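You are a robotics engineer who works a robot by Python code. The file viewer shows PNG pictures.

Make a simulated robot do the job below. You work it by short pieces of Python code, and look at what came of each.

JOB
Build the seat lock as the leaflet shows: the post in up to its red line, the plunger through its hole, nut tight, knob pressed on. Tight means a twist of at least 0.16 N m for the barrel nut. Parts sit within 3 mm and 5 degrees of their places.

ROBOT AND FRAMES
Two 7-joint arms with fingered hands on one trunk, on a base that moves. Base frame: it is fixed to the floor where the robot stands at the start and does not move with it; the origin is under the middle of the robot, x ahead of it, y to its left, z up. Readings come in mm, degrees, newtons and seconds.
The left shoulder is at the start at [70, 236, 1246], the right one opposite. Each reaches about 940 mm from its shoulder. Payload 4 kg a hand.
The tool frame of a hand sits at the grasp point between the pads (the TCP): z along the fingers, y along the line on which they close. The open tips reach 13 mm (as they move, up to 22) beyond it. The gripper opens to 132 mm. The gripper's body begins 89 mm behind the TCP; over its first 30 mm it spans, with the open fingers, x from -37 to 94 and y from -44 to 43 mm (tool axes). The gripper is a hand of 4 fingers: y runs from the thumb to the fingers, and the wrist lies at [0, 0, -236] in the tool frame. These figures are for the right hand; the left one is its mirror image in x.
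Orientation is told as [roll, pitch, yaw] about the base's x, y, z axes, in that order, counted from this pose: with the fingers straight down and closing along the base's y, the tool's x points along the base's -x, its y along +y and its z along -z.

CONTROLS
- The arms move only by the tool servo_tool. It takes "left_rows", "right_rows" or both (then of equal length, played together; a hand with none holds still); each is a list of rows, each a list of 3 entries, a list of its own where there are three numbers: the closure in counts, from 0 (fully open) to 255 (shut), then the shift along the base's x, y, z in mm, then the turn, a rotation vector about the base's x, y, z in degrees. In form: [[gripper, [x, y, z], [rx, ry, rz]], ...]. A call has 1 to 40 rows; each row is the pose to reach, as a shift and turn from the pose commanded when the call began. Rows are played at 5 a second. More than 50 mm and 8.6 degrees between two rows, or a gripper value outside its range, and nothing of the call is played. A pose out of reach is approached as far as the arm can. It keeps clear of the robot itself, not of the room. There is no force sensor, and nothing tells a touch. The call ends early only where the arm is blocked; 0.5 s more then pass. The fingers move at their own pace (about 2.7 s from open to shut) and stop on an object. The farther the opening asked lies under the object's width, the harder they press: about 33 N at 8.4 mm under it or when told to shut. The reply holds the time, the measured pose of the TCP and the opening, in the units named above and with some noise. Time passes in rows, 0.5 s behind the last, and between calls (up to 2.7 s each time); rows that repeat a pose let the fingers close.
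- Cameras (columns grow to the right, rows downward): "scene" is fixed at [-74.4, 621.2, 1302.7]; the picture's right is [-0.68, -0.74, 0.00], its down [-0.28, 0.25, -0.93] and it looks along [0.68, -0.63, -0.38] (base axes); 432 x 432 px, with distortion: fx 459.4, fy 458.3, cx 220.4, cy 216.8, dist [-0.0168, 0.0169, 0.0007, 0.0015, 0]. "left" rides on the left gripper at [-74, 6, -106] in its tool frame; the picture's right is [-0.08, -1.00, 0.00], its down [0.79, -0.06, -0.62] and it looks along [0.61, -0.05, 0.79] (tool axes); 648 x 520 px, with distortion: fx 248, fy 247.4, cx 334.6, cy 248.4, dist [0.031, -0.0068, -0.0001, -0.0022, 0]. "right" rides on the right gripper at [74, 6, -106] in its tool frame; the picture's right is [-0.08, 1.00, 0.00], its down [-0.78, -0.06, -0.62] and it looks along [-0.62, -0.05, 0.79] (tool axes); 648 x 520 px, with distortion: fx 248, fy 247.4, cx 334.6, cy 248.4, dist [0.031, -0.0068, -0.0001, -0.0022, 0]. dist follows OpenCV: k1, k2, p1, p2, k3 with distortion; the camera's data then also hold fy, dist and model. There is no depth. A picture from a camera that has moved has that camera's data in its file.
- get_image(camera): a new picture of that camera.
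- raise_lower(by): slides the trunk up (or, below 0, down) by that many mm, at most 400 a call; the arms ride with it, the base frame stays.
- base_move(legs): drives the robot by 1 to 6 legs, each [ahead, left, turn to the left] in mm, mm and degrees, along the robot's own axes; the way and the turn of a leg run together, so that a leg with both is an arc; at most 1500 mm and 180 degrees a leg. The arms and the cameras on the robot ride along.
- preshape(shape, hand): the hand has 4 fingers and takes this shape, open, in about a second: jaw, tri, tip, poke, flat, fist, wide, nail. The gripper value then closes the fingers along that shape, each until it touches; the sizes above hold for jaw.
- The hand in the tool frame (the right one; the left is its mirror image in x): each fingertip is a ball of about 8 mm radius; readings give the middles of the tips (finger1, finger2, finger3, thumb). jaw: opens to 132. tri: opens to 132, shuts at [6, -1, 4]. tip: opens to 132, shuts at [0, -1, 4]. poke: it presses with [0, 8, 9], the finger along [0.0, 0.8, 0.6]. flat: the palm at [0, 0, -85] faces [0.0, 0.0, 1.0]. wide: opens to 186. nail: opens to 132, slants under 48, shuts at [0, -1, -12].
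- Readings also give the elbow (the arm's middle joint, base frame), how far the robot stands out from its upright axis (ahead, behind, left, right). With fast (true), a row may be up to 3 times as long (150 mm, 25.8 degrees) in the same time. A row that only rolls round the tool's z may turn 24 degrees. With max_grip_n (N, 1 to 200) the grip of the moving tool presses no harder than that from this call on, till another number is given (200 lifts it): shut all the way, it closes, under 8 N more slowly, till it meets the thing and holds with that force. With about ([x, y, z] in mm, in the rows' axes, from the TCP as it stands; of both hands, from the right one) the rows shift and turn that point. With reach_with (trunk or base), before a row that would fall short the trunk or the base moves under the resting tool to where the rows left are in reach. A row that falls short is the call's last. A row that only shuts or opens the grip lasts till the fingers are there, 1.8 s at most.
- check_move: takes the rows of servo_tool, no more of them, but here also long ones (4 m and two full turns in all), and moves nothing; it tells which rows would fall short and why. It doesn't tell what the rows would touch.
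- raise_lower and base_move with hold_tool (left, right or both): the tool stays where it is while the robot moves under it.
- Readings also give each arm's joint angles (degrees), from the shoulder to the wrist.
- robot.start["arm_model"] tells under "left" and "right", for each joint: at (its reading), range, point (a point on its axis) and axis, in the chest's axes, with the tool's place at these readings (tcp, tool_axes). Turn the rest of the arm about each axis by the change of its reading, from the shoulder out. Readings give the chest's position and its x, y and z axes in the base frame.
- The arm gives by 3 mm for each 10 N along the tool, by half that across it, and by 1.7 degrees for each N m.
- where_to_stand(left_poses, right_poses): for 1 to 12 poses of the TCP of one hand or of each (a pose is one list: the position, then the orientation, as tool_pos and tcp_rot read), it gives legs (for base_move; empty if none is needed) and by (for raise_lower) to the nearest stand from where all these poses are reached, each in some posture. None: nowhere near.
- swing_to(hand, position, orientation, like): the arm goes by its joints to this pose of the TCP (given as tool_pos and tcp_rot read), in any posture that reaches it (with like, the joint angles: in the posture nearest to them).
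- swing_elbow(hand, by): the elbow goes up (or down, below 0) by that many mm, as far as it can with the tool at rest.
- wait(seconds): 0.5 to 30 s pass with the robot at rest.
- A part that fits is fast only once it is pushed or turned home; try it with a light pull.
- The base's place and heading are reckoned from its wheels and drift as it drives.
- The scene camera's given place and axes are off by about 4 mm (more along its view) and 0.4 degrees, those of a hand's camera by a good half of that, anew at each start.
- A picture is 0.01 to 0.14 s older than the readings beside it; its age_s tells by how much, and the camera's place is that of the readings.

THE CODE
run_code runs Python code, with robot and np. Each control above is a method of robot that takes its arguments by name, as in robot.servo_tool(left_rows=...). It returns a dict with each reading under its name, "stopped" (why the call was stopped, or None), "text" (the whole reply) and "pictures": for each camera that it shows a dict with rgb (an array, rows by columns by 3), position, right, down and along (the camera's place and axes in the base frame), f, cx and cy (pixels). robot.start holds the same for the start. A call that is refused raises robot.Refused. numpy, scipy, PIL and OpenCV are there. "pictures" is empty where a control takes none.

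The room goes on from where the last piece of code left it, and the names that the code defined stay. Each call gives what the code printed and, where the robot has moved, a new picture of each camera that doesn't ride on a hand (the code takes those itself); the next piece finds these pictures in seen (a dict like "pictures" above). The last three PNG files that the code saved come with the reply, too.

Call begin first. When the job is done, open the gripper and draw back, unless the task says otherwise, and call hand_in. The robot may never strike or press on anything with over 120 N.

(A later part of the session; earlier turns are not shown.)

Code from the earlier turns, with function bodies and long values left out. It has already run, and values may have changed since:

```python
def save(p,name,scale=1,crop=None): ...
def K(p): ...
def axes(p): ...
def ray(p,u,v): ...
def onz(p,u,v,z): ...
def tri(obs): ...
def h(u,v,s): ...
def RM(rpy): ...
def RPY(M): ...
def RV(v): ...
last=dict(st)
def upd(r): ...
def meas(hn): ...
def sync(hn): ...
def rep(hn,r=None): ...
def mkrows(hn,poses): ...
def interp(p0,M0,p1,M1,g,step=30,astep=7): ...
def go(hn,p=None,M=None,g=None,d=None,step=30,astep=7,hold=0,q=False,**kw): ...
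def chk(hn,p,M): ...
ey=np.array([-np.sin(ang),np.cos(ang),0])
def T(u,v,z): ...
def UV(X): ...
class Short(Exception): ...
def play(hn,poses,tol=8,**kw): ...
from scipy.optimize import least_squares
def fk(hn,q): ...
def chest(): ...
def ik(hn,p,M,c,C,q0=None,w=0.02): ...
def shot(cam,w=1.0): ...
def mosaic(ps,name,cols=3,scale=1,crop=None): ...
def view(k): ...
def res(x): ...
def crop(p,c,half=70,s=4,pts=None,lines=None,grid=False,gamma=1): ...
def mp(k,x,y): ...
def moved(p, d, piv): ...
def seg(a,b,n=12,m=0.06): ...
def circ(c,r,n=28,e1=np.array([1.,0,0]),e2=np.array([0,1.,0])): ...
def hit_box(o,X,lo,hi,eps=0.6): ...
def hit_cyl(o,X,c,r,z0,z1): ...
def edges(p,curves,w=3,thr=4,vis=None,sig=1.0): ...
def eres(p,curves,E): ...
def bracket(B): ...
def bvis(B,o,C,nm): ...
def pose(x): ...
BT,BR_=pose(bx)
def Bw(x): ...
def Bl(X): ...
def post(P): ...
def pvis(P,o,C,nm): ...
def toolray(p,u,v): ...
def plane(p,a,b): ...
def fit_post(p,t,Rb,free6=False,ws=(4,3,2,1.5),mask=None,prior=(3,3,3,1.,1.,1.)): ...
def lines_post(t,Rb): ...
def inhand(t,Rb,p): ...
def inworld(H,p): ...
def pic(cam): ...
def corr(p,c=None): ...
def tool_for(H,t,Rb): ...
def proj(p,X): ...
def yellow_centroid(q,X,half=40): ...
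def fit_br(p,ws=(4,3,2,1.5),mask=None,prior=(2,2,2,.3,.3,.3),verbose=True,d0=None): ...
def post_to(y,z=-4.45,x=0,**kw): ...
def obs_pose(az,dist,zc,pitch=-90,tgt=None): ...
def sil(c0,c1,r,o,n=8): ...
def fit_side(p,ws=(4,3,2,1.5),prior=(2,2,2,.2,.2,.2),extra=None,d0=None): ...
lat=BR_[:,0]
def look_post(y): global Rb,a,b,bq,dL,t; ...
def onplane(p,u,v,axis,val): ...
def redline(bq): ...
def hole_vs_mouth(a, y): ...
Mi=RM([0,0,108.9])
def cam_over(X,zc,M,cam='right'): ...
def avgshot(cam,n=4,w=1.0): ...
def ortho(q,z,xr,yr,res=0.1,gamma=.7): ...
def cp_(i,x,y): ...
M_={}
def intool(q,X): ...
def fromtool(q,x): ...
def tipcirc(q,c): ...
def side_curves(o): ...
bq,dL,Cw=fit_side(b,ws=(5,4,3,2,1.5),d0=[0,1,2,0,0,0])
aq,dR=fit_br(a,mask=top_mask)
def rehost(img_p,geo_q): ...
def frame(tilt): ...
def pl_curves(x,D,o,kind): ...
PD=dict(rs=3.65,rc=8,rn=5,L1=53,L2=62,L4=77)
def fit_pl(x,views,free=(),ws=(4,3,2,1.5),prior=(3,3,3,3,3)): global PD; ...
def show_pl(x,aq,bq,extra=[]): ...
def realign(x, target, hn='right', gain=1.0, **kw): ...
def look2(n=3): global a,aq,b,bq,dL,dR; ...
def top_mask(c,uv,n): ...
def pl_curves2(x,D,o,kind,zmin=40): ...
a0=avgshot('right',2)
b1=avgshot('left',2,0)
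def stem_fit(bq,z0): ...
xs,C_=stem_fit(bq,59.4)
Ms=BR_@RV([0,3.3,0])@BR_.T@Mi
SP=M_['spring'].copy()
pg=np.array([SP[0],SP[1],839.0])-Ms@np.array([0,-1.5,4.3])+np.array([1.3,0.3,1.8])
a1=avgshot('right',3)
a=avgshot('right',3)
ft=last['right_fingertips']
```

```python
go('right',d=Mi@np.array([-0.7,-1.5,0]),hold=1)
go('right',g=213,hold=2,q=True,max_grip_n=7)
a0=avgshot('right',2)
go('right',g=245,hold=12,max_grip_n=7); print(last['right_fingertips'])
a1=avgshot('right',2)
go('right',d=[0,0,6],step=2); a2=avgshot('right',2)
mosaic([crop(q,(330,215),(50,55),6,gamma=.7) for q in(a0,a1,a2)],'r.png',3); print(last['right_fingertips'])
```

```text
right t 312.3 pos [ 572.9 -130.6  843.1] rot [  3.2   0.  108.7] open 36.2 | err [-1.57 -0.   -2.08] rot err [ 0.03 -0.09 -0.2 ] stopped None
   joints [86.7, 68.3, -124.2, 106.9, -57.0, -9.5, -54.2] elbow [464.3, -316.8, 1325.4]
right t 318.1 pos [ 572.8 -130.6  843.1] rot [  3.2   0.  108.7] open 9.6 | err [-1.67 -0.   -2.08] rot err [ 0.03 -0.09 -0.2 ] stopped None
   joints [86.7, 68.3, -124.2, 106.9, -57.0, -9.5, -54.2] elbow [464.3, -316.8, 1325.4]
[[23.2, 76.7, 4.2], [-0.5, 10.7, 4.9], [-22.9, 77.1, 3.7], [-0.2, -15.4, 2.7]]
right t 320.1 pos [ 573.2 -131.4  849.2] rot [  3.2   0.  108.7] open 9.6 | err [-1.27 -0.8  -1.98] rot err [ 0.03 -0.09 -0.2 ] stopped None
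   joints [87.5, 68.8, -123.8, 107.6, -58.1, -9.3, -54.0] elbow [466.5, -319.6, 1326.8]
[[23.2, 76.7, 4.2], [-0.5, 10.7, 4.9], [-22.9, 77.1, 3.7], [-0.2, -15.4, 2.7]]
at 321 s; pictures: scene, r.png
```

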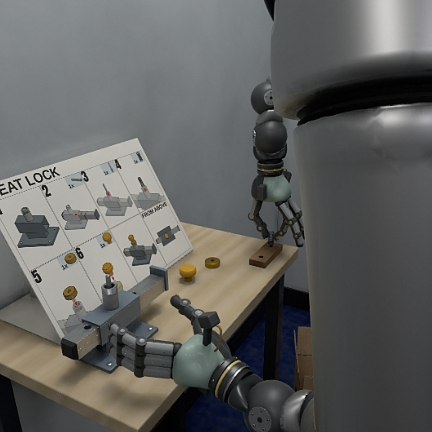

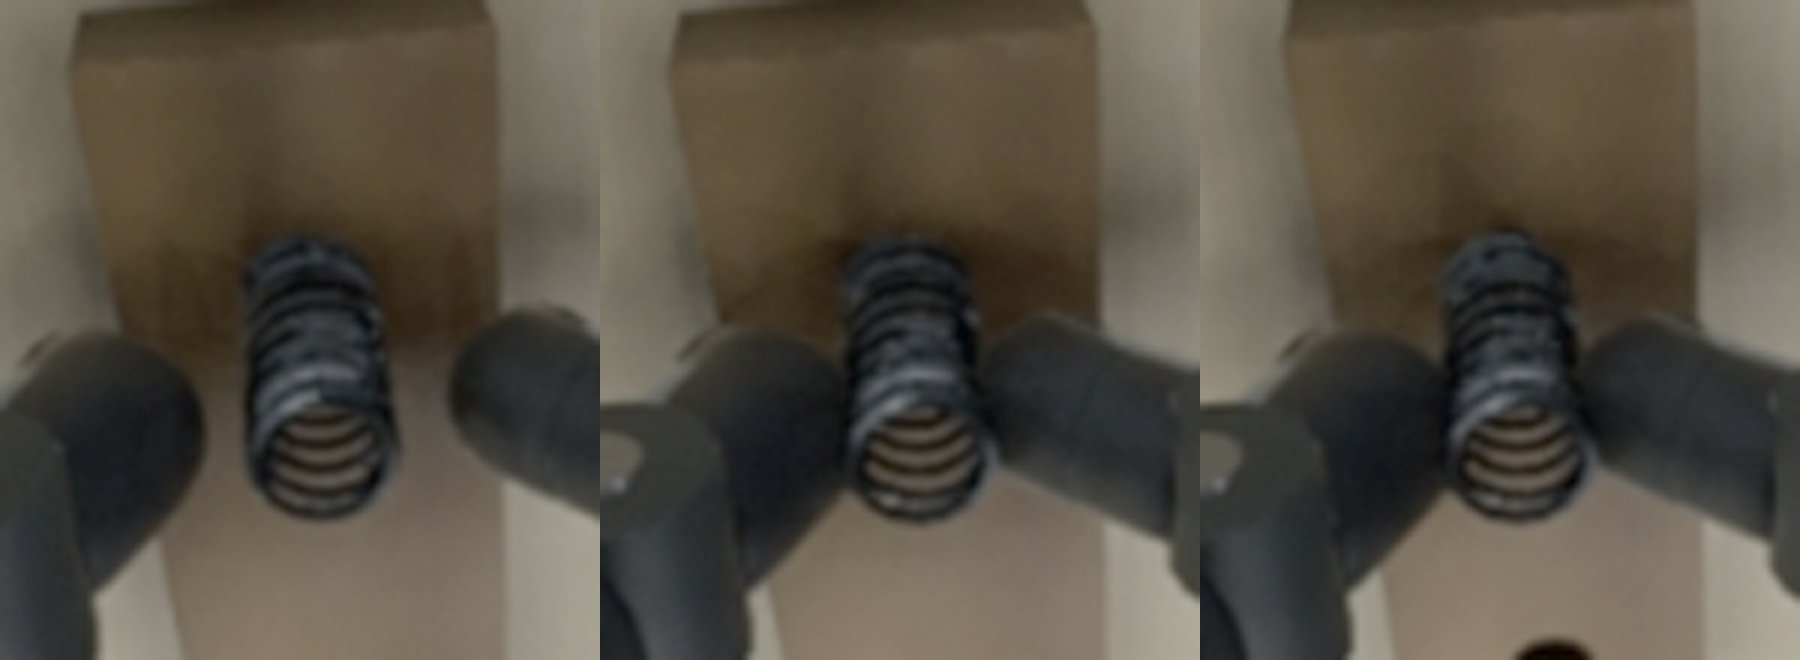

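```python
go('right',d=[0,0,26],step=2.5); a0=avgshot('right',3)
go('right',d=[0,0,120],step=15)
go('right',T(590,-50,1000),step=20)
go('right',np.array([BT[0],BT[1],1000])+Mi@np.array([0,2,0])+[0.7,0,0],step=20)
go('right',d=[0,0,-15],step=5)
look2(); print(last['right_fingertips'])
mosaic([crop(q,(330,205),(50,60),7,gamma=.7,grid=True) for q in(a0,aq)],'r.png',2)
save(crop(bq,(330,95),(60,85),6,grid=True,lines=[Bw(seg([0,0,0],[0,0,130]))]),'l.png')
```

```text
right t 323.6 pos [ 573.5 -130.7  876.2] rot [  3.3   0.1 109. ] open 9.6 | err [-0.97 -0.1  -0.98] rot err [-0.09 -0.03  0.1 ] stopped None
   joints [90.4, 71.0, -122.2, 110.7, -62.5, -8.8, -52.8] elbow [455.6, -327.7, 1335.8]
right t 326.6 pos [ 572.3 -129.1  997.2] rot [  3.2   0.  108.8] open 9.5 | err [-2.17  1.5   0.02] rot err [ 0.03 -0.09 -0.1 ] stopped None
   joints [102.7, 77.5, -112.4, 120.3, -82.4, -0.6, -47.9] elbow [427.5, -352.5, 1361.1]
right t 330.0 pos [574.9 138.8 998.8] rot [  3.3   0.1 108.8] open 8.7 | err [-0.96  1.02 -1.2 ] rot err [-0.09 -0.03 -0.1 ] stopped None
   joints [104.6, 31.4, -116.3, 109.9, -69.3, 8.6, -13.4] elbow [561.3, -120.2, 1415.3]
right t 332.6 pos [520.  326.9 998.5] rot [  3.3   0.1 108.8] open 8.7 | err [ 0.28  1.46 -1.5 ] rot err [-0.09 -0.03 -0.1 ] stopped None
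   joints [99.2, 1.8, -109.6, 88.5, -71.3, 12.8, -3.3] elbow [544.4, 59.3, 1396.0]
right t 334.4 pos [518.2 326.4 983.4] rot [  3.3   0.1 108.8] open 8.8 | err [-1.52  0.96 -1.6 ] rot err [-0.09 -0.03 -0.1 ] stopped None
   joints [98.4, 1.5, -111.3, 88.2, -69.4, 12.2, -3.2] elbow [540.9, 61.6, 1391.6]
side fit d [ 0.18 -1.07  1.36 -0.06  0.19 -0.  ] n 71 med 0.25
bracket fit d [-0.25 -0.14 -2.3  -0.04 -0.14 -0.03] n 78 med 0.33
[[23.2, 76.7, 4.2], [-0.1, 11.9, 5.5], [-22.9, 77.1, 3.7], [-0.2, -15.4, 2.7]]
at 335 s; pictures: scene, r.png, l.png
```

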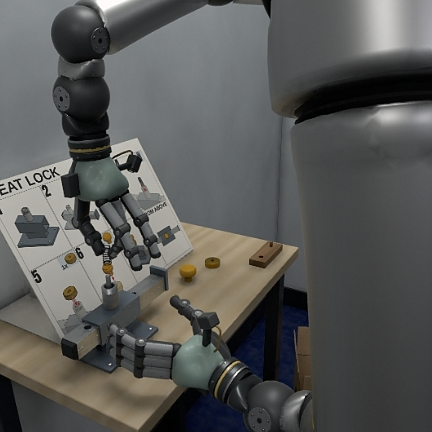

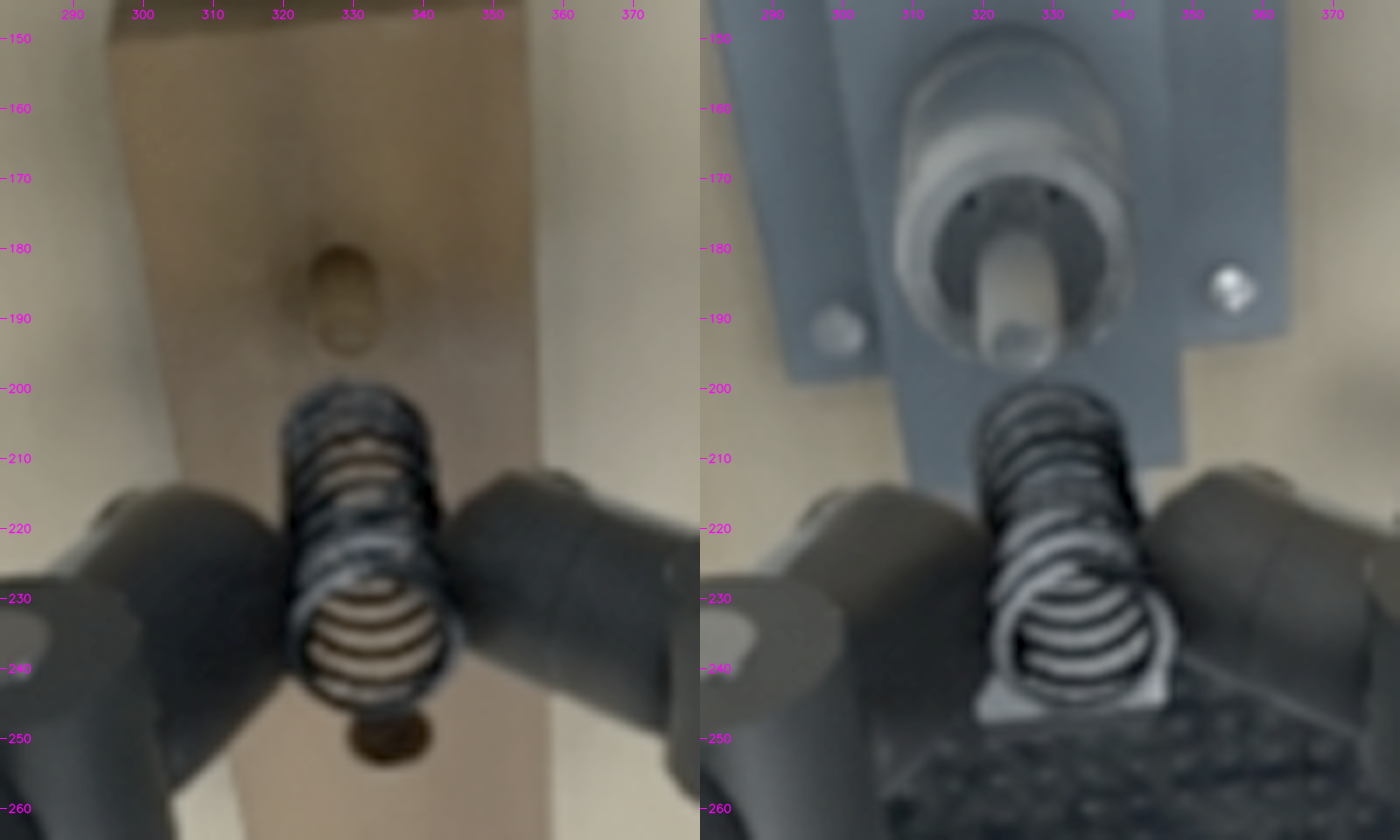

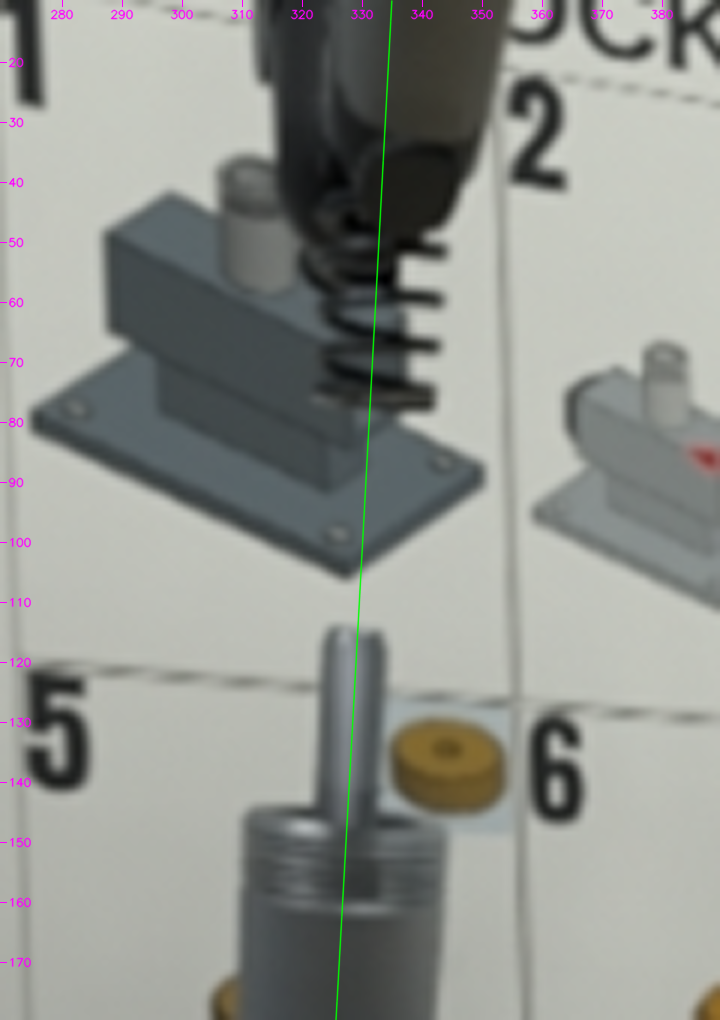

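```python
bot,e=tri([(aq,329.3,208.8),(bq,332.3,77.3)]); bot=Bl(bot); print('bottom',bot,e)
stem,e=tri([(aq,325.6,194),(bq,328.6,114.5)]); stem=Bl(stem); print('stem',stem,e)
top=onplane(aq,334.5,235.7,2,bot[2]+29.5); print('top',top)
def sp_lines(bot,top): 
    return [Bw(circ(bot,6.8)),Bw(circ(top,6.8))]
def sp_sil(bot,top,q): return [Bw(c) for c in sil(bot,top,6.8,Bl(q['position']))]
mosaic([crop(aq,(330,210),(40,50),8,gamma=.7,lines=sp_lines(bot,top)+[Bw(circ(stem,3))]),crop(bq,(330,80),(40,50),8,lines=sp_lines(bot,top)+sp_sil(bot,top,bq))],'r.png',2)
```

```text
bottom [-1.67 -0.18 81.11] [0.29 0.29]
stem [ 0.03  0.3  60.01] [0.07 0.07]
top [ -3.16  -0.2  110.61]
at 335 s; pictures: r.png
```

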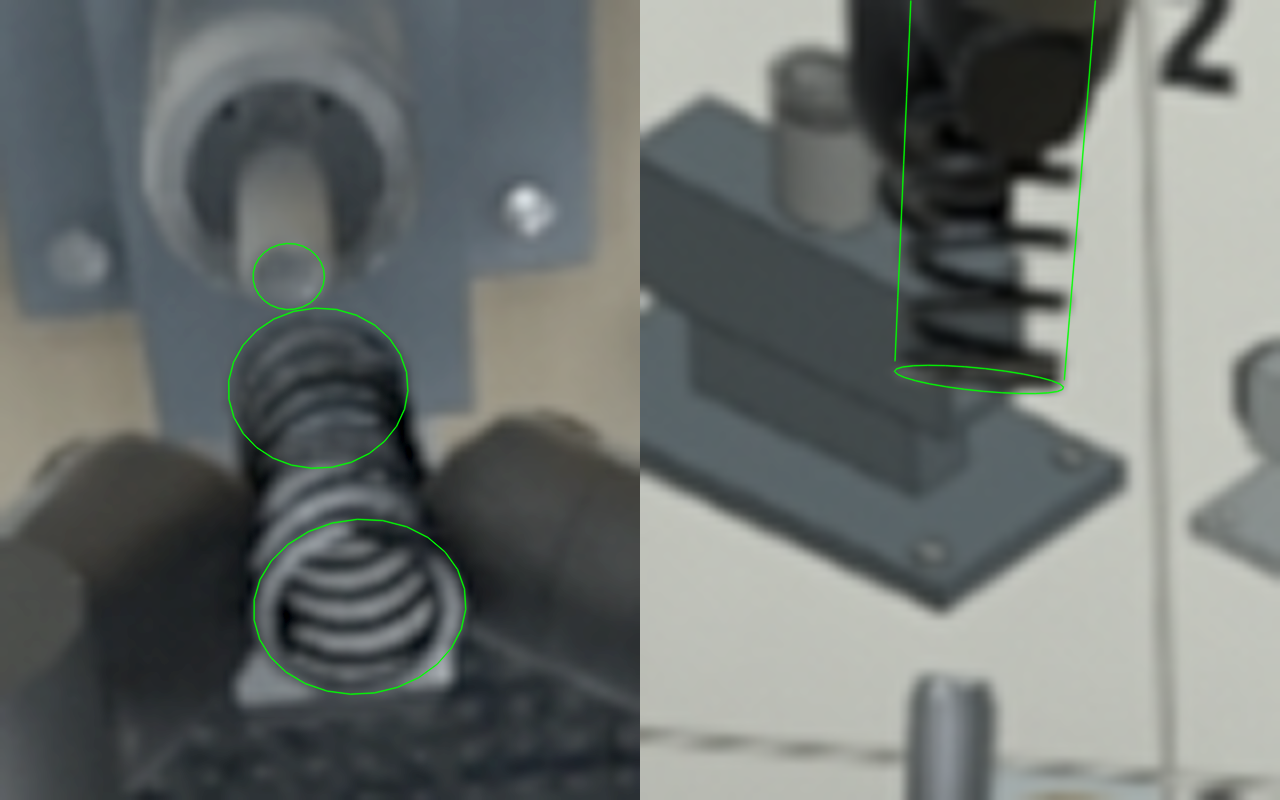

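```python
realign(np.r_[top,0,-2.6],[0.1,0.3,92.5],step=3,astep=1)
look2()
o=[Bw(circ([0,0.3,60],3))]; b0=np.array([0,0.3,63.]); t0=b0+[0,0,29.5]
mosaic([crop(aq,(330,210),(40,50),8,gamma=.7,lines=sp_lines(b0,t0)),crop(bq,(330,100),(40,50),8,lines=sp_sil(b0,t0,bq))],'r.png',2)
mosaic([crop(aq,(330,210),(40,50),8,gamma=.7),crop(bq,(330,100),(40,50),8)],'r0.png',2)
```

```text
right t 337.0 pos [521.2 327.8 964.7] rot [  5.9   0.4 108.9] open 8.8 | err [-1.39  0.85 -2.11] rot err [-0.38 -0.13 -0.  ] stopped None
   joints [96.2, 0.0, -112.8, 83.5, -69.0, 14.5, -6.3] elbow [541.4, 72.0, 1377.0]
side fit d [ 0.2  -1.22  1.39 -0.04  0.22 -0.01] n 72 med 0.23
bracket fit d [-0.56 -0.13 -1.89 -0.12 -0.05 -0.09] n 71 med 0.23
at 338 s; pictures: scene, r.png, r0.png
```

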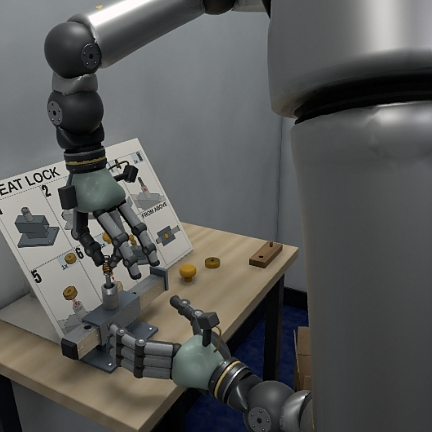

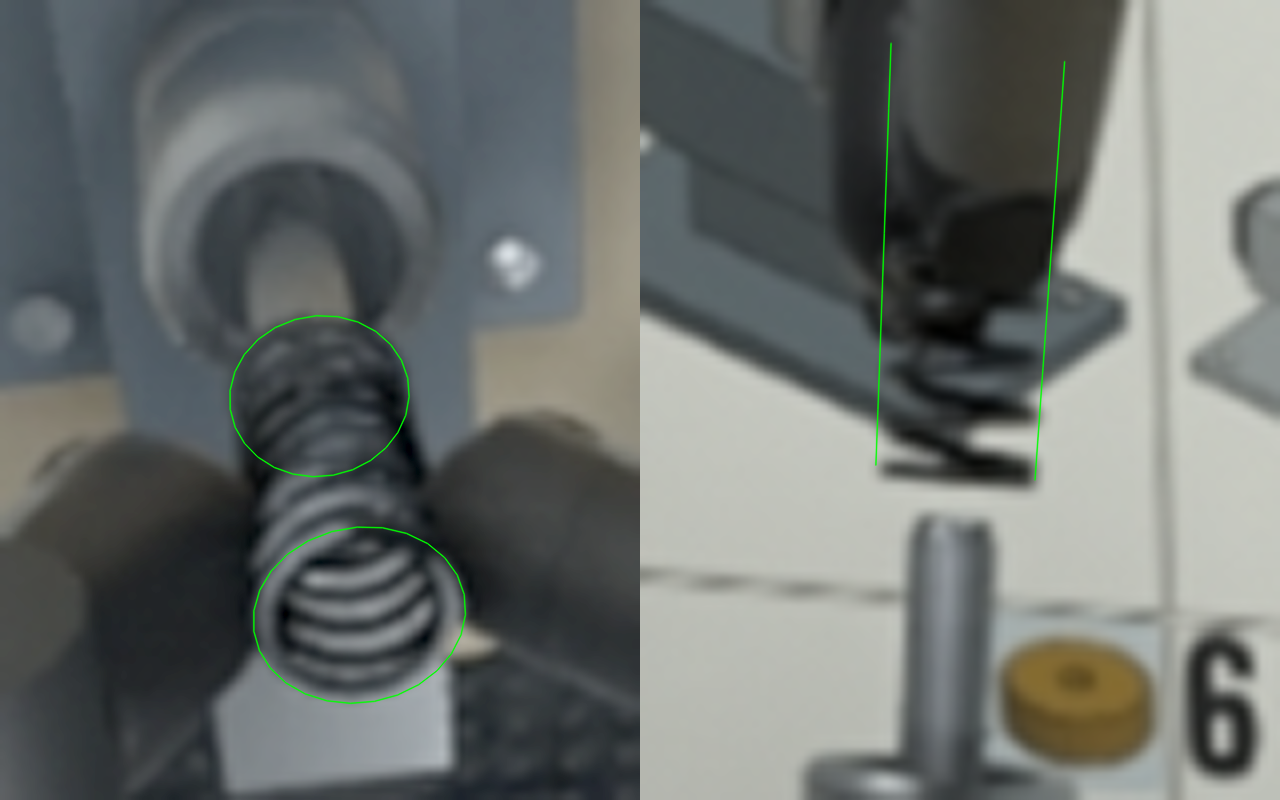

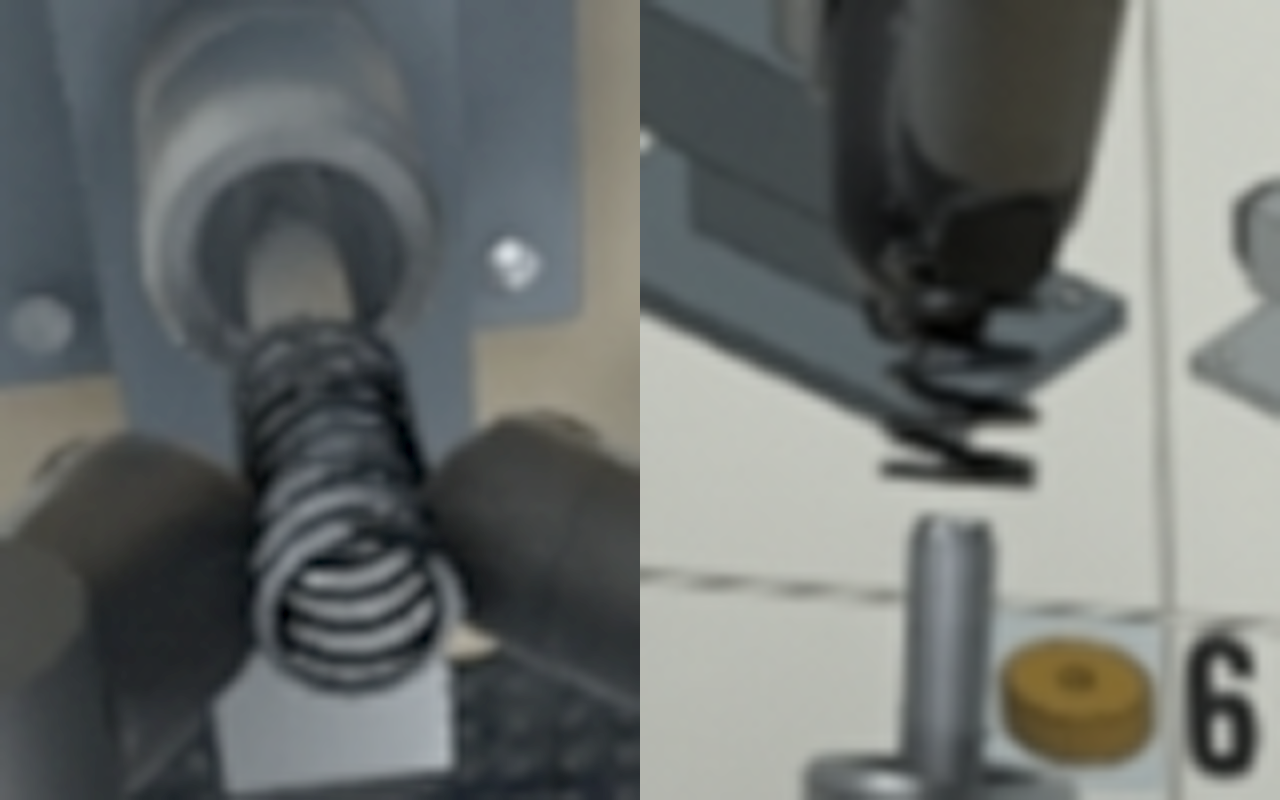

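```python
go('right',d=[0,0,-12],step=1.2); a0=avgshot('right',2); b0_=avgshot('left',2,0)
dif=np.abs(a0['rgb'][222:247,322:347].astype(float)-a['rgb'][222:247,322:347]).mean(); print('change of spring top in hand',dif)
mosaic([crop(a0,(330,210),(40,50),8,gamma=.7),crop(b0_,(330,115),(40,50),8)],'r0.png',2)
```

```text
right t 340.3 pos [522.2 328.3 955.1] rot [  5.9   0.4 108.9] open 8.8 | err [-0.39  1.35  0.29] rot err [-0.38 -0.13 -0.  ] stopped None
   joints [95.1, -0.3, -113.5, 82.7, -68.3, 13.7, -6.7] elbow [539.1, 72.6, 1372.1]
change of spring top in hand 7.402666666666667
at 341 s; pictures: scene, r0.png
```

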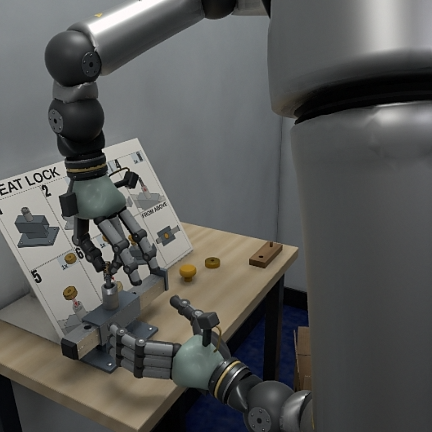

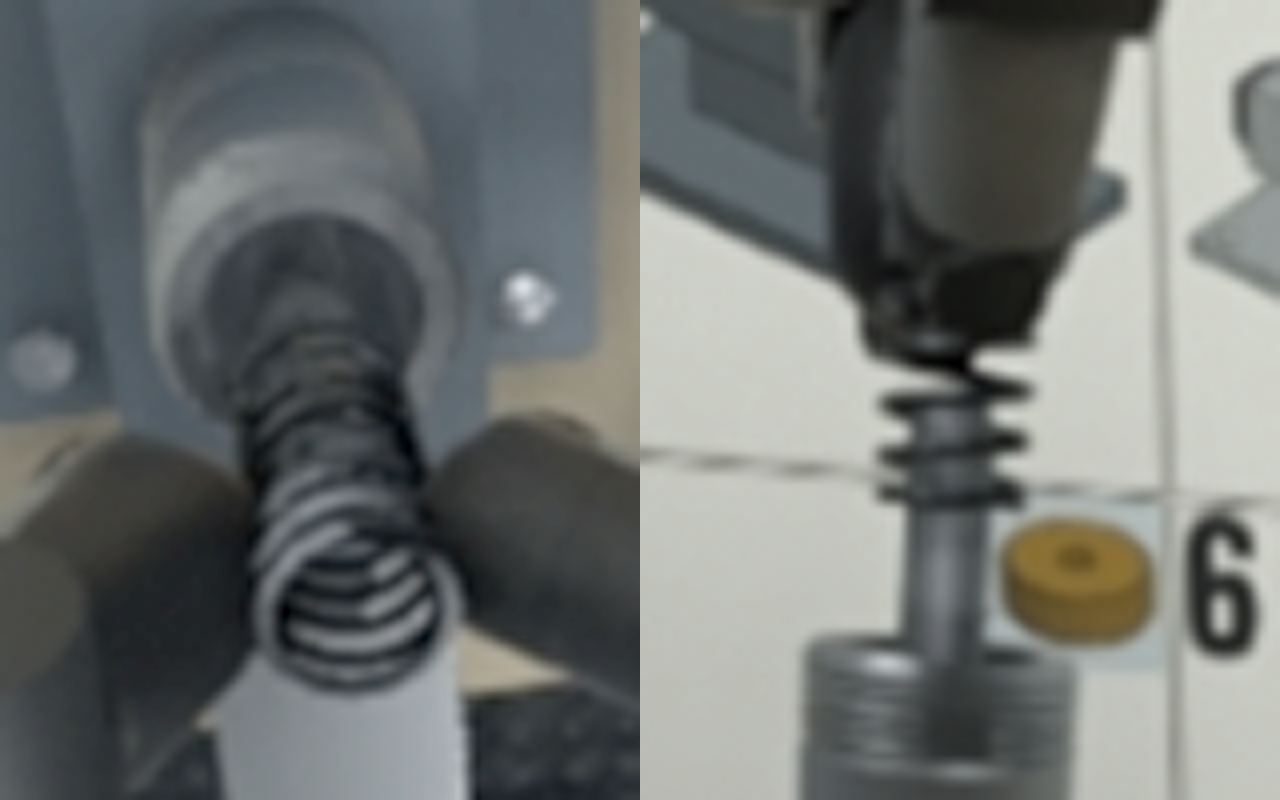

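```python
go('right',d=[0,0,-21],step=1.5); a0=avgshot('right',2); b0_=avgshot('left',2,0)
go('right',g=190,hold=6,max_grip_n=14)
a1=avgshot('right',2)
go('right',d=[0,0,55],step=8); look2()
mosaic([crop(a0,(330,215),(40,50),6,gamma=.7),crop(b0_,(330,125),(40,50),6),crop(a1,(330,215),(40,50),6,gamma=.7),crop(aq,(325,180),(40,50),6,gamma=.7),crop(bq,(330,135),(40,50),6)],'r0.png',3)
xs,C_=stem_fit(bq,60)
```

```text
right t 344.6 pos [521.9 327.3 932.5] rot [  5.9   0.4 108.9] open 8.8 | err [-0.69  0.35 -1.31] rot err [-0.38 -0.13 -0.  ] stopped None
   joints [93.0, -0.9, -114.8, 81.0, -67.0, 12.4, -7.6] elbow [537.4, 74.5, 1356.3]
right t 348.1 pos [521.9 327.4 932.7] rot [  5.9   0.4 108.9] open 33.8 | err [-0.69  0.45 -1.11] rot err [-0.38 -0.13 -0.  ] stopped None
   joints [93.0, -0.9, -114.8, 80.9, -67.0, 12.4, -7.6] elbow [537.4, 74.5, 1356.3]
right t 350.9 pos [520.9 327.1 987.7] rot [  5.9   0.3 108.9] open 33.8 | err [-1.69  0.15 -1.11] rot err [-0.28 -0.1  -0.  ] stopped None
   joints [98.0, 0.8, -110.7, 85.0, -71.1, 15.5, -5.8] elbow [542.5, 65.5, 1389.2]
side fit d [ 0.17 -1.19  1.39 -0.04  0.18 -0.  ] n 70 med 0.25
bracket fit d [-1.56 -0.02 -0.85 -0.09 -0.1   0.  ] n 75 med 0.32
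stem y,ztop,slope [ 0.27 60.22  0.45]
at 352 s; pictures: scene, r0.png
```

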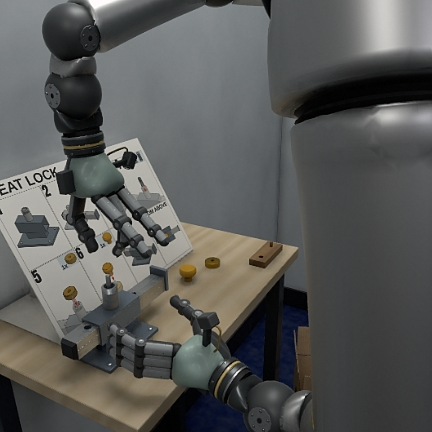

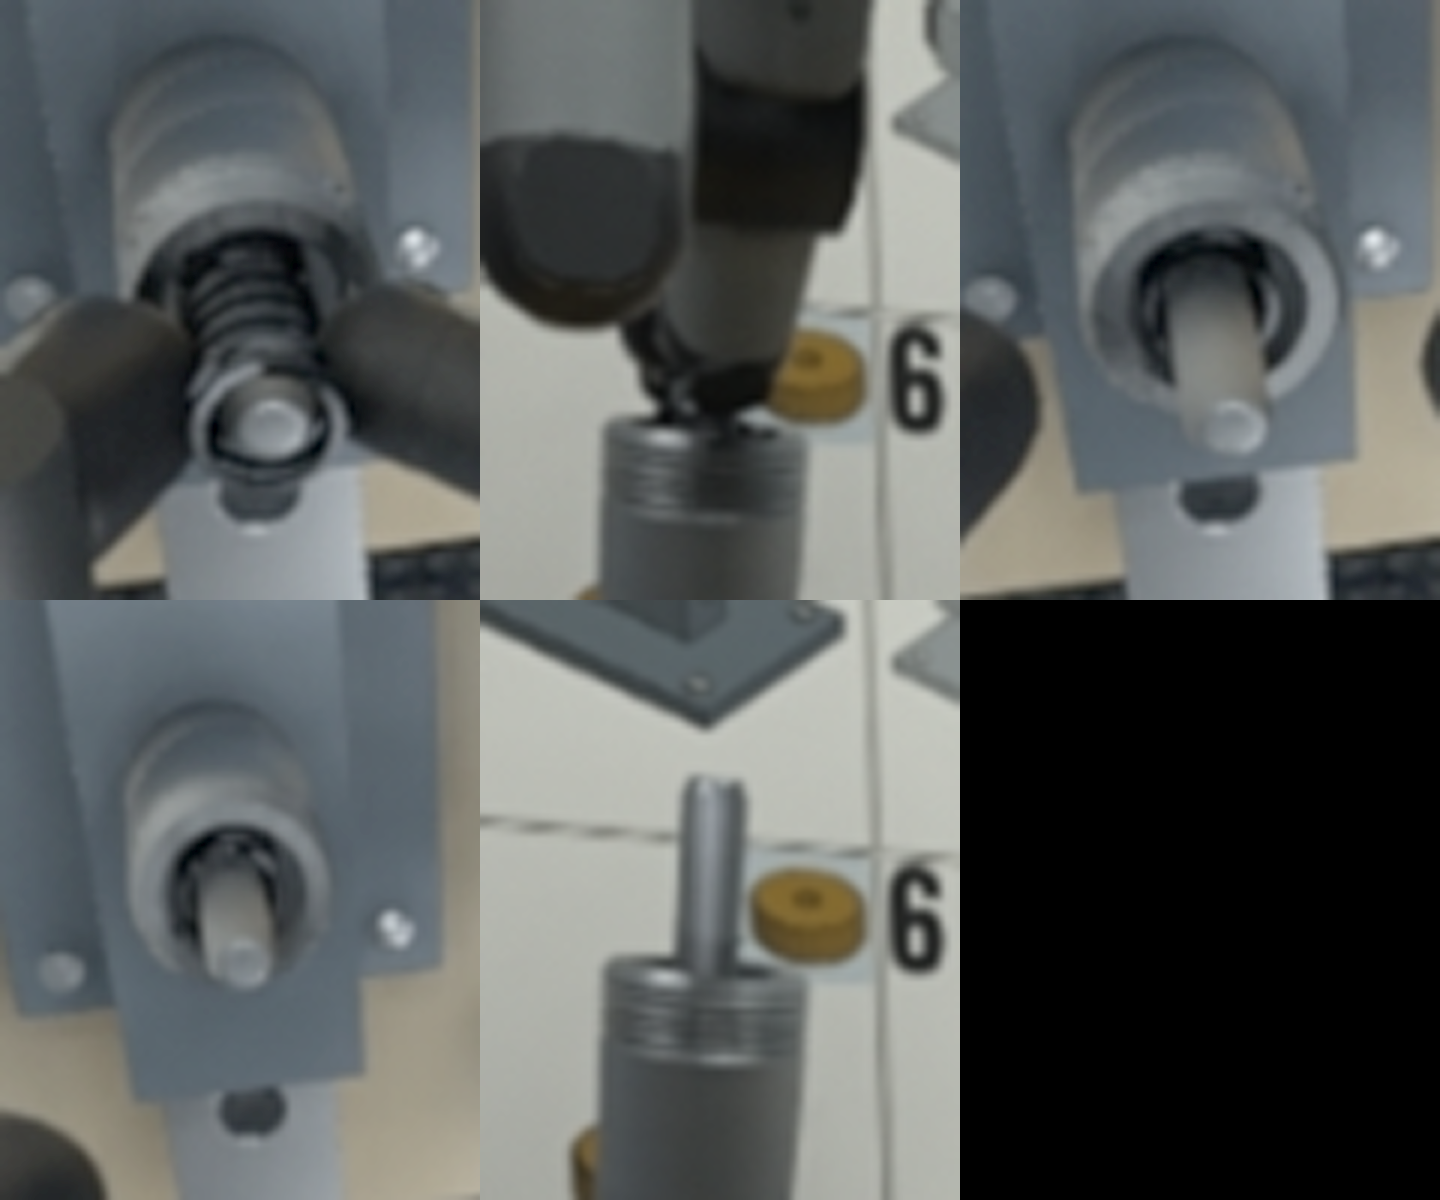

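```python
Mn=BR_@RV([0,2.2,0])@BR_.T@Mi
go('right',T(590,-60,985),Mn,g=150,step=25)
NP=M_['nut'].copy()
pg=np.array([NP[0],NP[1],809.3])-Mn@np.array([0,-1.5,4.3])+np.array([1.2,0.1,1.6])
NV=[]
go('right',pg+[0,0,70]+30*ey,step=25); NV.append(avgshot('right',3))
go('right',pg+[0,0,50]-30*ey,step=15); NV.append(avgshot('right',3))
go('right',pg+[0,0,22],step=8); NV.append(avgshot('right',3))
ND=dict(R=16.5,r=4.5,H=12.3)
def nut_curves(x,D,o,arc=None):
    c=np.array(x[:3]); F=RV([x[3],x[4],0]); e1,e2=F[:,0],F[:,1]; v=o-c; a0_=np.arctan2(v@e2,v@e1)
    arcs=lambda cc,r,t0,t1,n: cc+r*(np.cos(a0_+np.radians(np.linspace(t0,t1,n)))[:,None]*e1+np.sin(a0_+np.radians(np.linspace(t0,t1,n)))[:,None]*e2)
    return [circ(c,D['r'],20,e1,e2),arcs(c,D['R'],115,245,16),arcs(c,D['R'],-60,60,14),arcs(c-F[:,2]*D['H'],D['R'],-60,60,14)]
mosaic([crop(q,proj(q,NP-[0,0,5])[0],50,6,lines=nut_curves(np.r_[NP,0,0],ND,q['position'])) for q in NV],'r.png',3)
```

```text
right t 354.3 pos [576.8 126.9 984.3] rot [  2.3   0.5 109.1] open 53.5 | err [-2.2  -1.39 -0.7 ] rot err [-0.5  -0.07  0.2 ] stopped None
   joints [103.1, 33.0, -117.7, 110.7, -68.0, 5.2, -14.5] elbow [559.9, -128.6, 1407.9]
right t 356.7 pos [611.   41.8 885.8] rot [  2.2   0.1 108.9] open 53.5 | err [-0.05 -1.74  0.55] rot err [-0.09 -0.03 -0.  ] stopped None
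   joints [93.2, 42.5, -123.5, 103.0, -60.0, -2.8, -31.4] elbow [551.3, -183.5, 1344.8]
right t 359.3 pos [630.  -14.3 864.5] rot [  2.2   0.1 109. ] open 53.5 | err [ 0.11 -0.88 -0.75] rot err [-0.09 -0.03  0.1 ] stopped None
   joints [88.9, 49.3, -121.9, 98.8, -59.1, -4.0, -41.9] elbow [534.0, -222.4, 1331.6]
right t 362.1 pos [619.6  14.9 834.6] rot [  2.1   0.  108.9] open 53.5 | err [-0.87 -0.16 -2.65] rot err [ 0.03 -0.09 -0.  ] stopped None
   joints [84.7, 44.5, -121.2, 96.3, -56.9, -5.9, -39.3] elbow [545.7, -196.9, 1311.8]
at 363 s; pictures: scene, r.png
```

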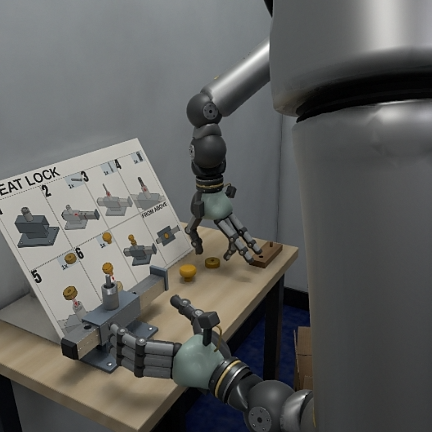

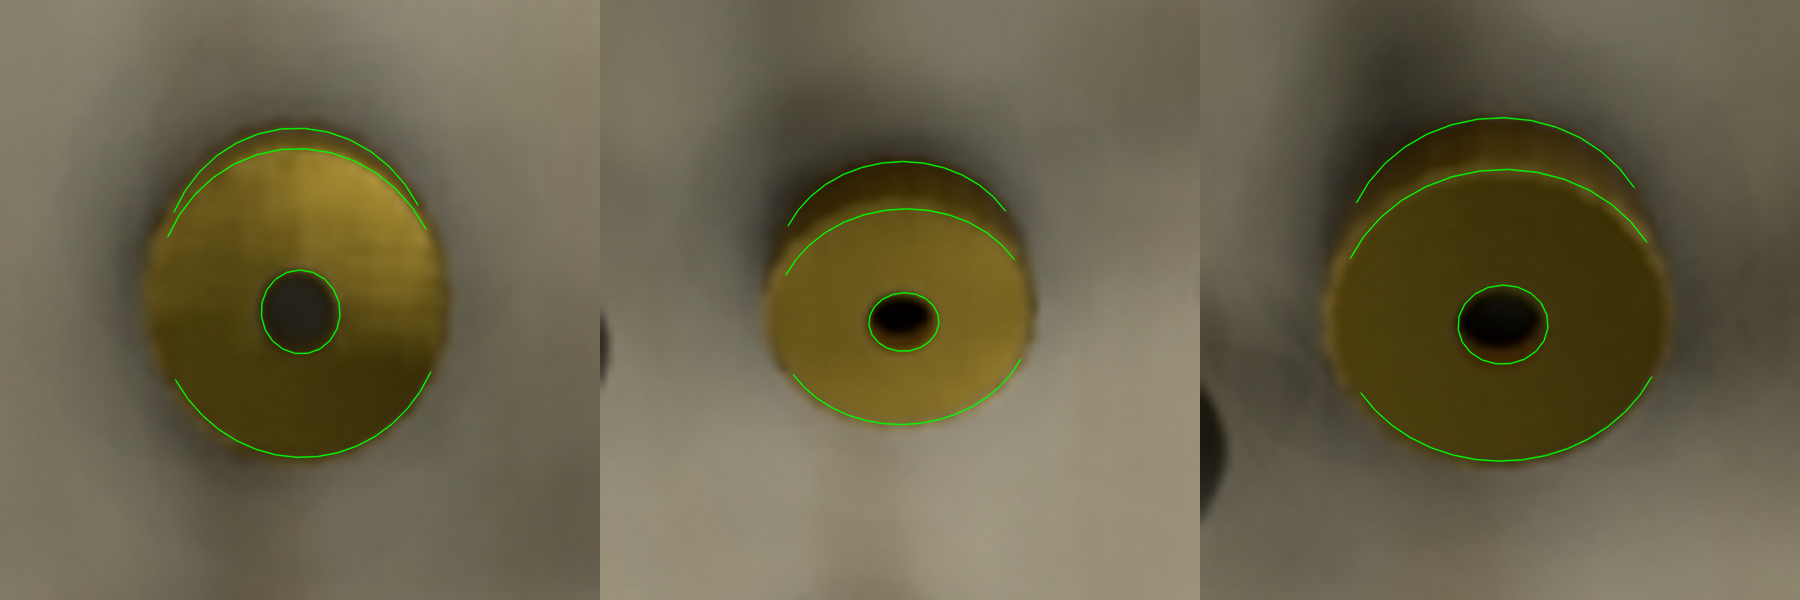

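```python
ND=dict(R=17.2,r=4.6,H=12.)
go('right',pg+[0,0,5],g=165,step=5,hold=2); go('right',pg,step=1.5)
a=avgshot('right',3); ft=last['right_fingertips']; print(intool(a,NP),ft)
save(crop(a,(332,220),(90,60),7,gamma=.7,grid=True,lines=nut_curves(np.r_[NP,0,0],ND,a['position'])),'r.png')
```

```text
right t 364.3 pos [621.1  15.4 818.5] rot [  2.2   0.1 108.9] open 46.5 | err [ 0.63  0.34 -1.75] rot err [-0.09 -0.03 -0.  ] stopped None
   joints [82.7, 43.5, -121.5, 93.9, -55.3, -6.1, -40.4] elbow [544.9, -194.1, 1302.8]
right t 365.6 pos [619.9  14.8 814.9] rot [  1.9   0.2 108.9] open 46.7 | err [-0.57 -0.26 -0.35] rot err [-0.09 -0.35  0.  ] stopped None
   joints [82.3, 43.3, -121.5, 93.6, -54.9, -6.4, -40.6] elbow [541.7, -193.2, 1299.5]
[-0.72 -0.97  2.21] [[23.2, 99.8, -8.4], [0.0, 30.6, 4.4], [-23.4, 99.9, -9.4], [-0.4, -31.6, 3.4]]
at 367 s; pictures: scene, r.png
```

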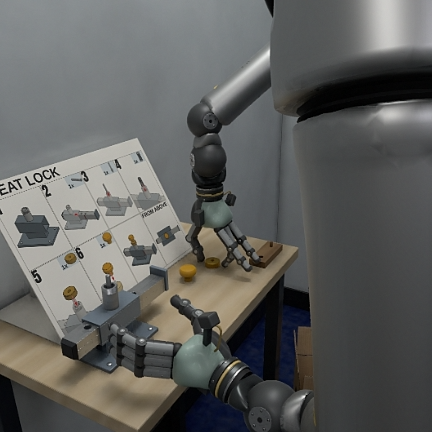

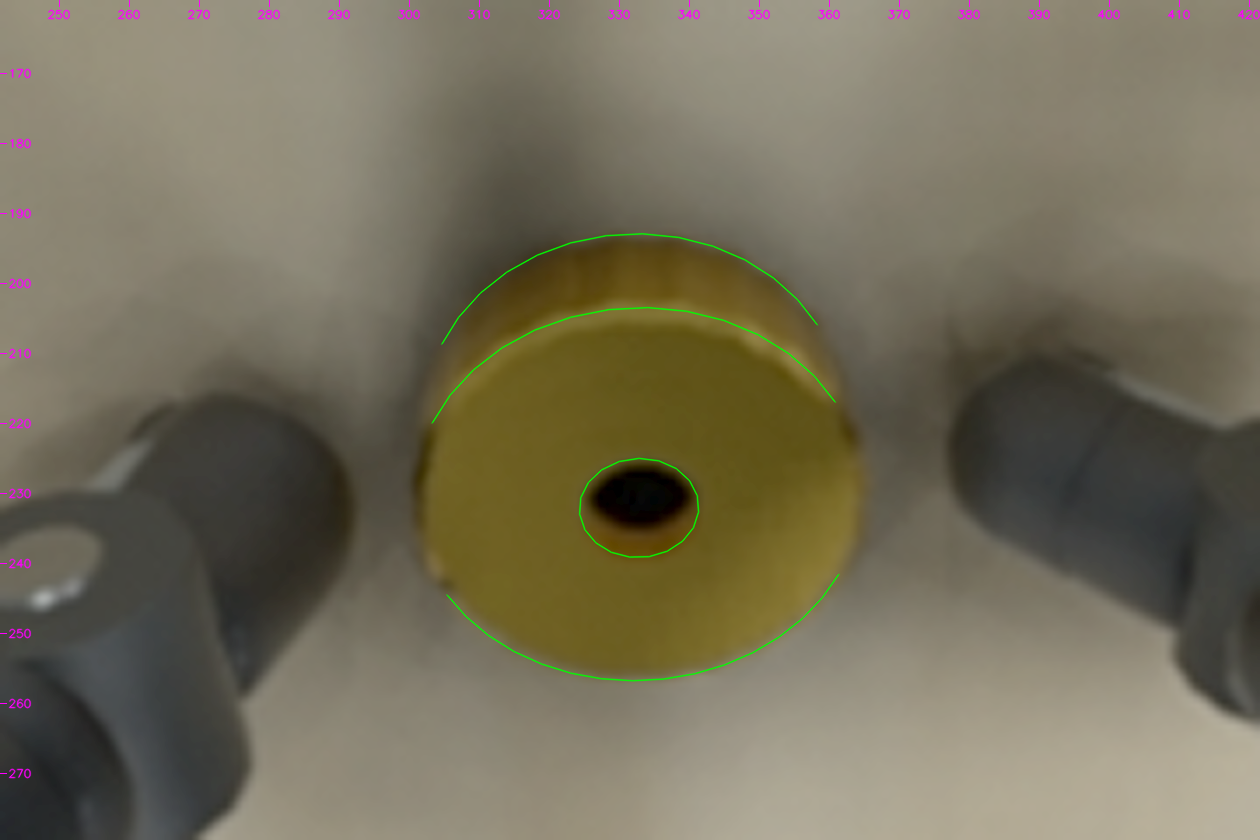

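```python
a0=a
go('right',g=185,hold=1,q=True,max_grip_n=15)
go('right',g=215,hold=6,max_grip_n=15); print(last['right_fingertips']); a1=avgshot('right',2)
go('right',d=[0,0,7],step=1.5); a2=avgshot('right',2,2); print(last['right_fingertips'])
mosaic([crop(q,(332,222),(60,45),5,gamma=.7,grid=True) for q in(a0,a1,a2)],'r.png',3)
```

```text
right t 370.0 pos [619.4  14.9 814.8] rot [  2.1   0.1 108.9] open 20.2 | err [-1.07 -0.16 -0.45] rot err [-0.06 -0.13  0.  ] stopped None
   joints [82.2, 43.3, -121.5, 93.5, -54.9, -6.3, -40.6] elbow [545.8, -192.1, 1299.8]
[[23.6, 102.9, -12.5], [0.1, 17.5, 5.4], [-23.1, 101.2, -11.6], [-0.1, -19.5, 3.2]]
right t 372.2 pos [620.4  14.9 820.9] rot [  2.2   0.1 109. ] open 20.1 | err [-0.07 -0.16 -1.35] rot err [-0.09 -0.03  0.1 ] stopped None
   joints [82.9, 43.7, -121.2, 94.4, -55.7, -6.2, -40.3] elbow [545.8, -192.8, 1302.1]
[[23.6, 102.9, -12.5], [0.1, 17.5, 5.4], [-23.1, 101.2, -11.6], [-0.6, -20.9, 4.4]]
at 374 s; pictures: scene, r.png
```

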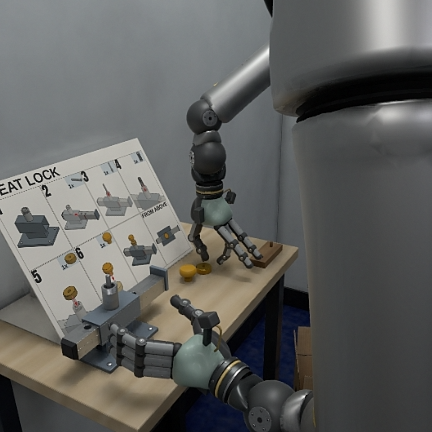

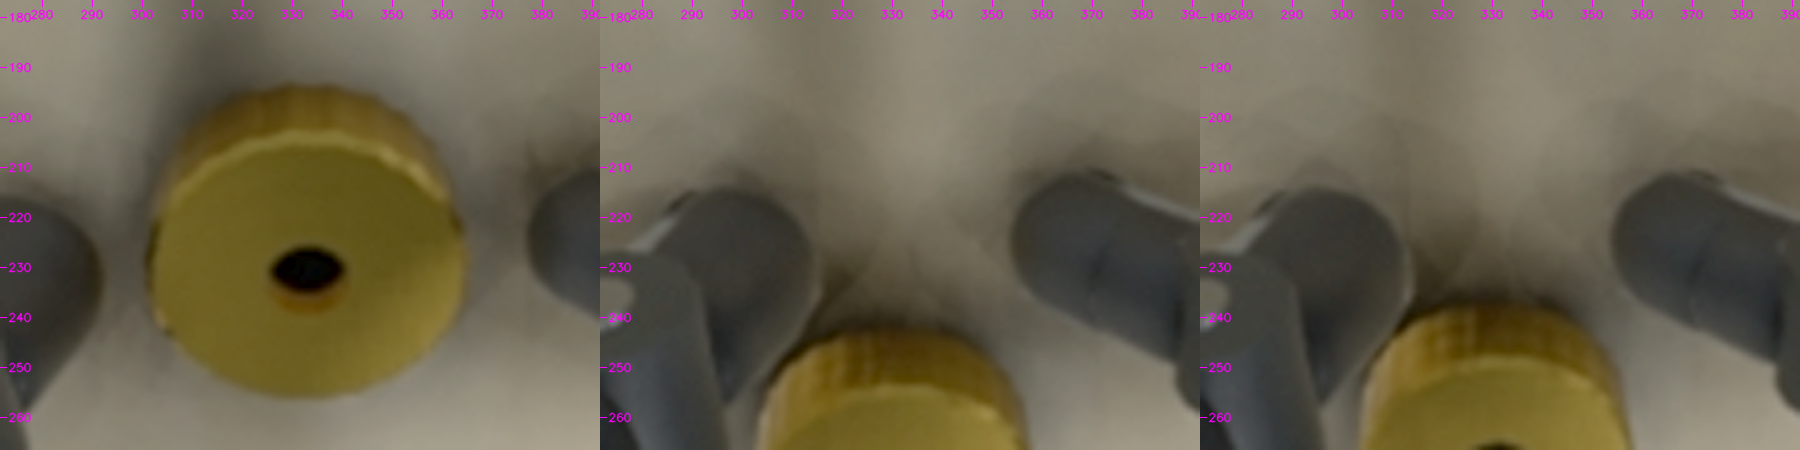

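```python
go('right',g=160,hold=4,q=True)
go('right',d=[0,0,50],step=10); a=avgshot('right',3)
def fit_nut(q,x0,ws=(5,3,2,1.5),prior=(5,5,.5,.3,.3),sel=(0,1,2,3)):
    x=np.array(x0,float); x0=x.copy()
    cur=lambda x:[c for i,c in enumerate(nut_curves(x,ND,q['position'])) if i in sel]
    for w in ws:
        E=edges(q,cur(x),w,2.5); s=least_squares(lambda x:np.r_[eres(q,cur(x),E)/.4,(x-x0)/np.array(prior)*2],x,loss='soft_l1'); x=s.x
    return x
c=yellow_centroid(a,NP+30*ey,35); X=onz(a,*c,808); print(UV(X))
xn=fit_nut(a,np.r_[X[:2],812.7,0,0]); print(UV(xn[:3]))
save(crop(a,(330,200),(160,120),4,gamma=.8,lines=nut_curves(xn,ND,a['position'])+[circ(T(607.5,-97.2,826),21)]),'r.png')
save(crop(a1,(330,250),(110,80),5,gamma=.8),'r0.png')
```

```text
right t 377.4 pos [620.1  14.2 871.9] rot [  2.1   0.  109. ] open 47.7 | err [-0.37 -0.86 -0.35] rot err [ 0.03 -0.09  0.1 ] stopped None
   joints [88.2, 47.0, -119.1, 100.5, -61.5, -5.0, -37.8] elbow [538.6, -207.8, 1328.3]
[ 597.62 -146.46  808.  ]
[ 597.79 -146.92  812.9 ]
at 378 s; pictures: scene, r.png, r0.png
```

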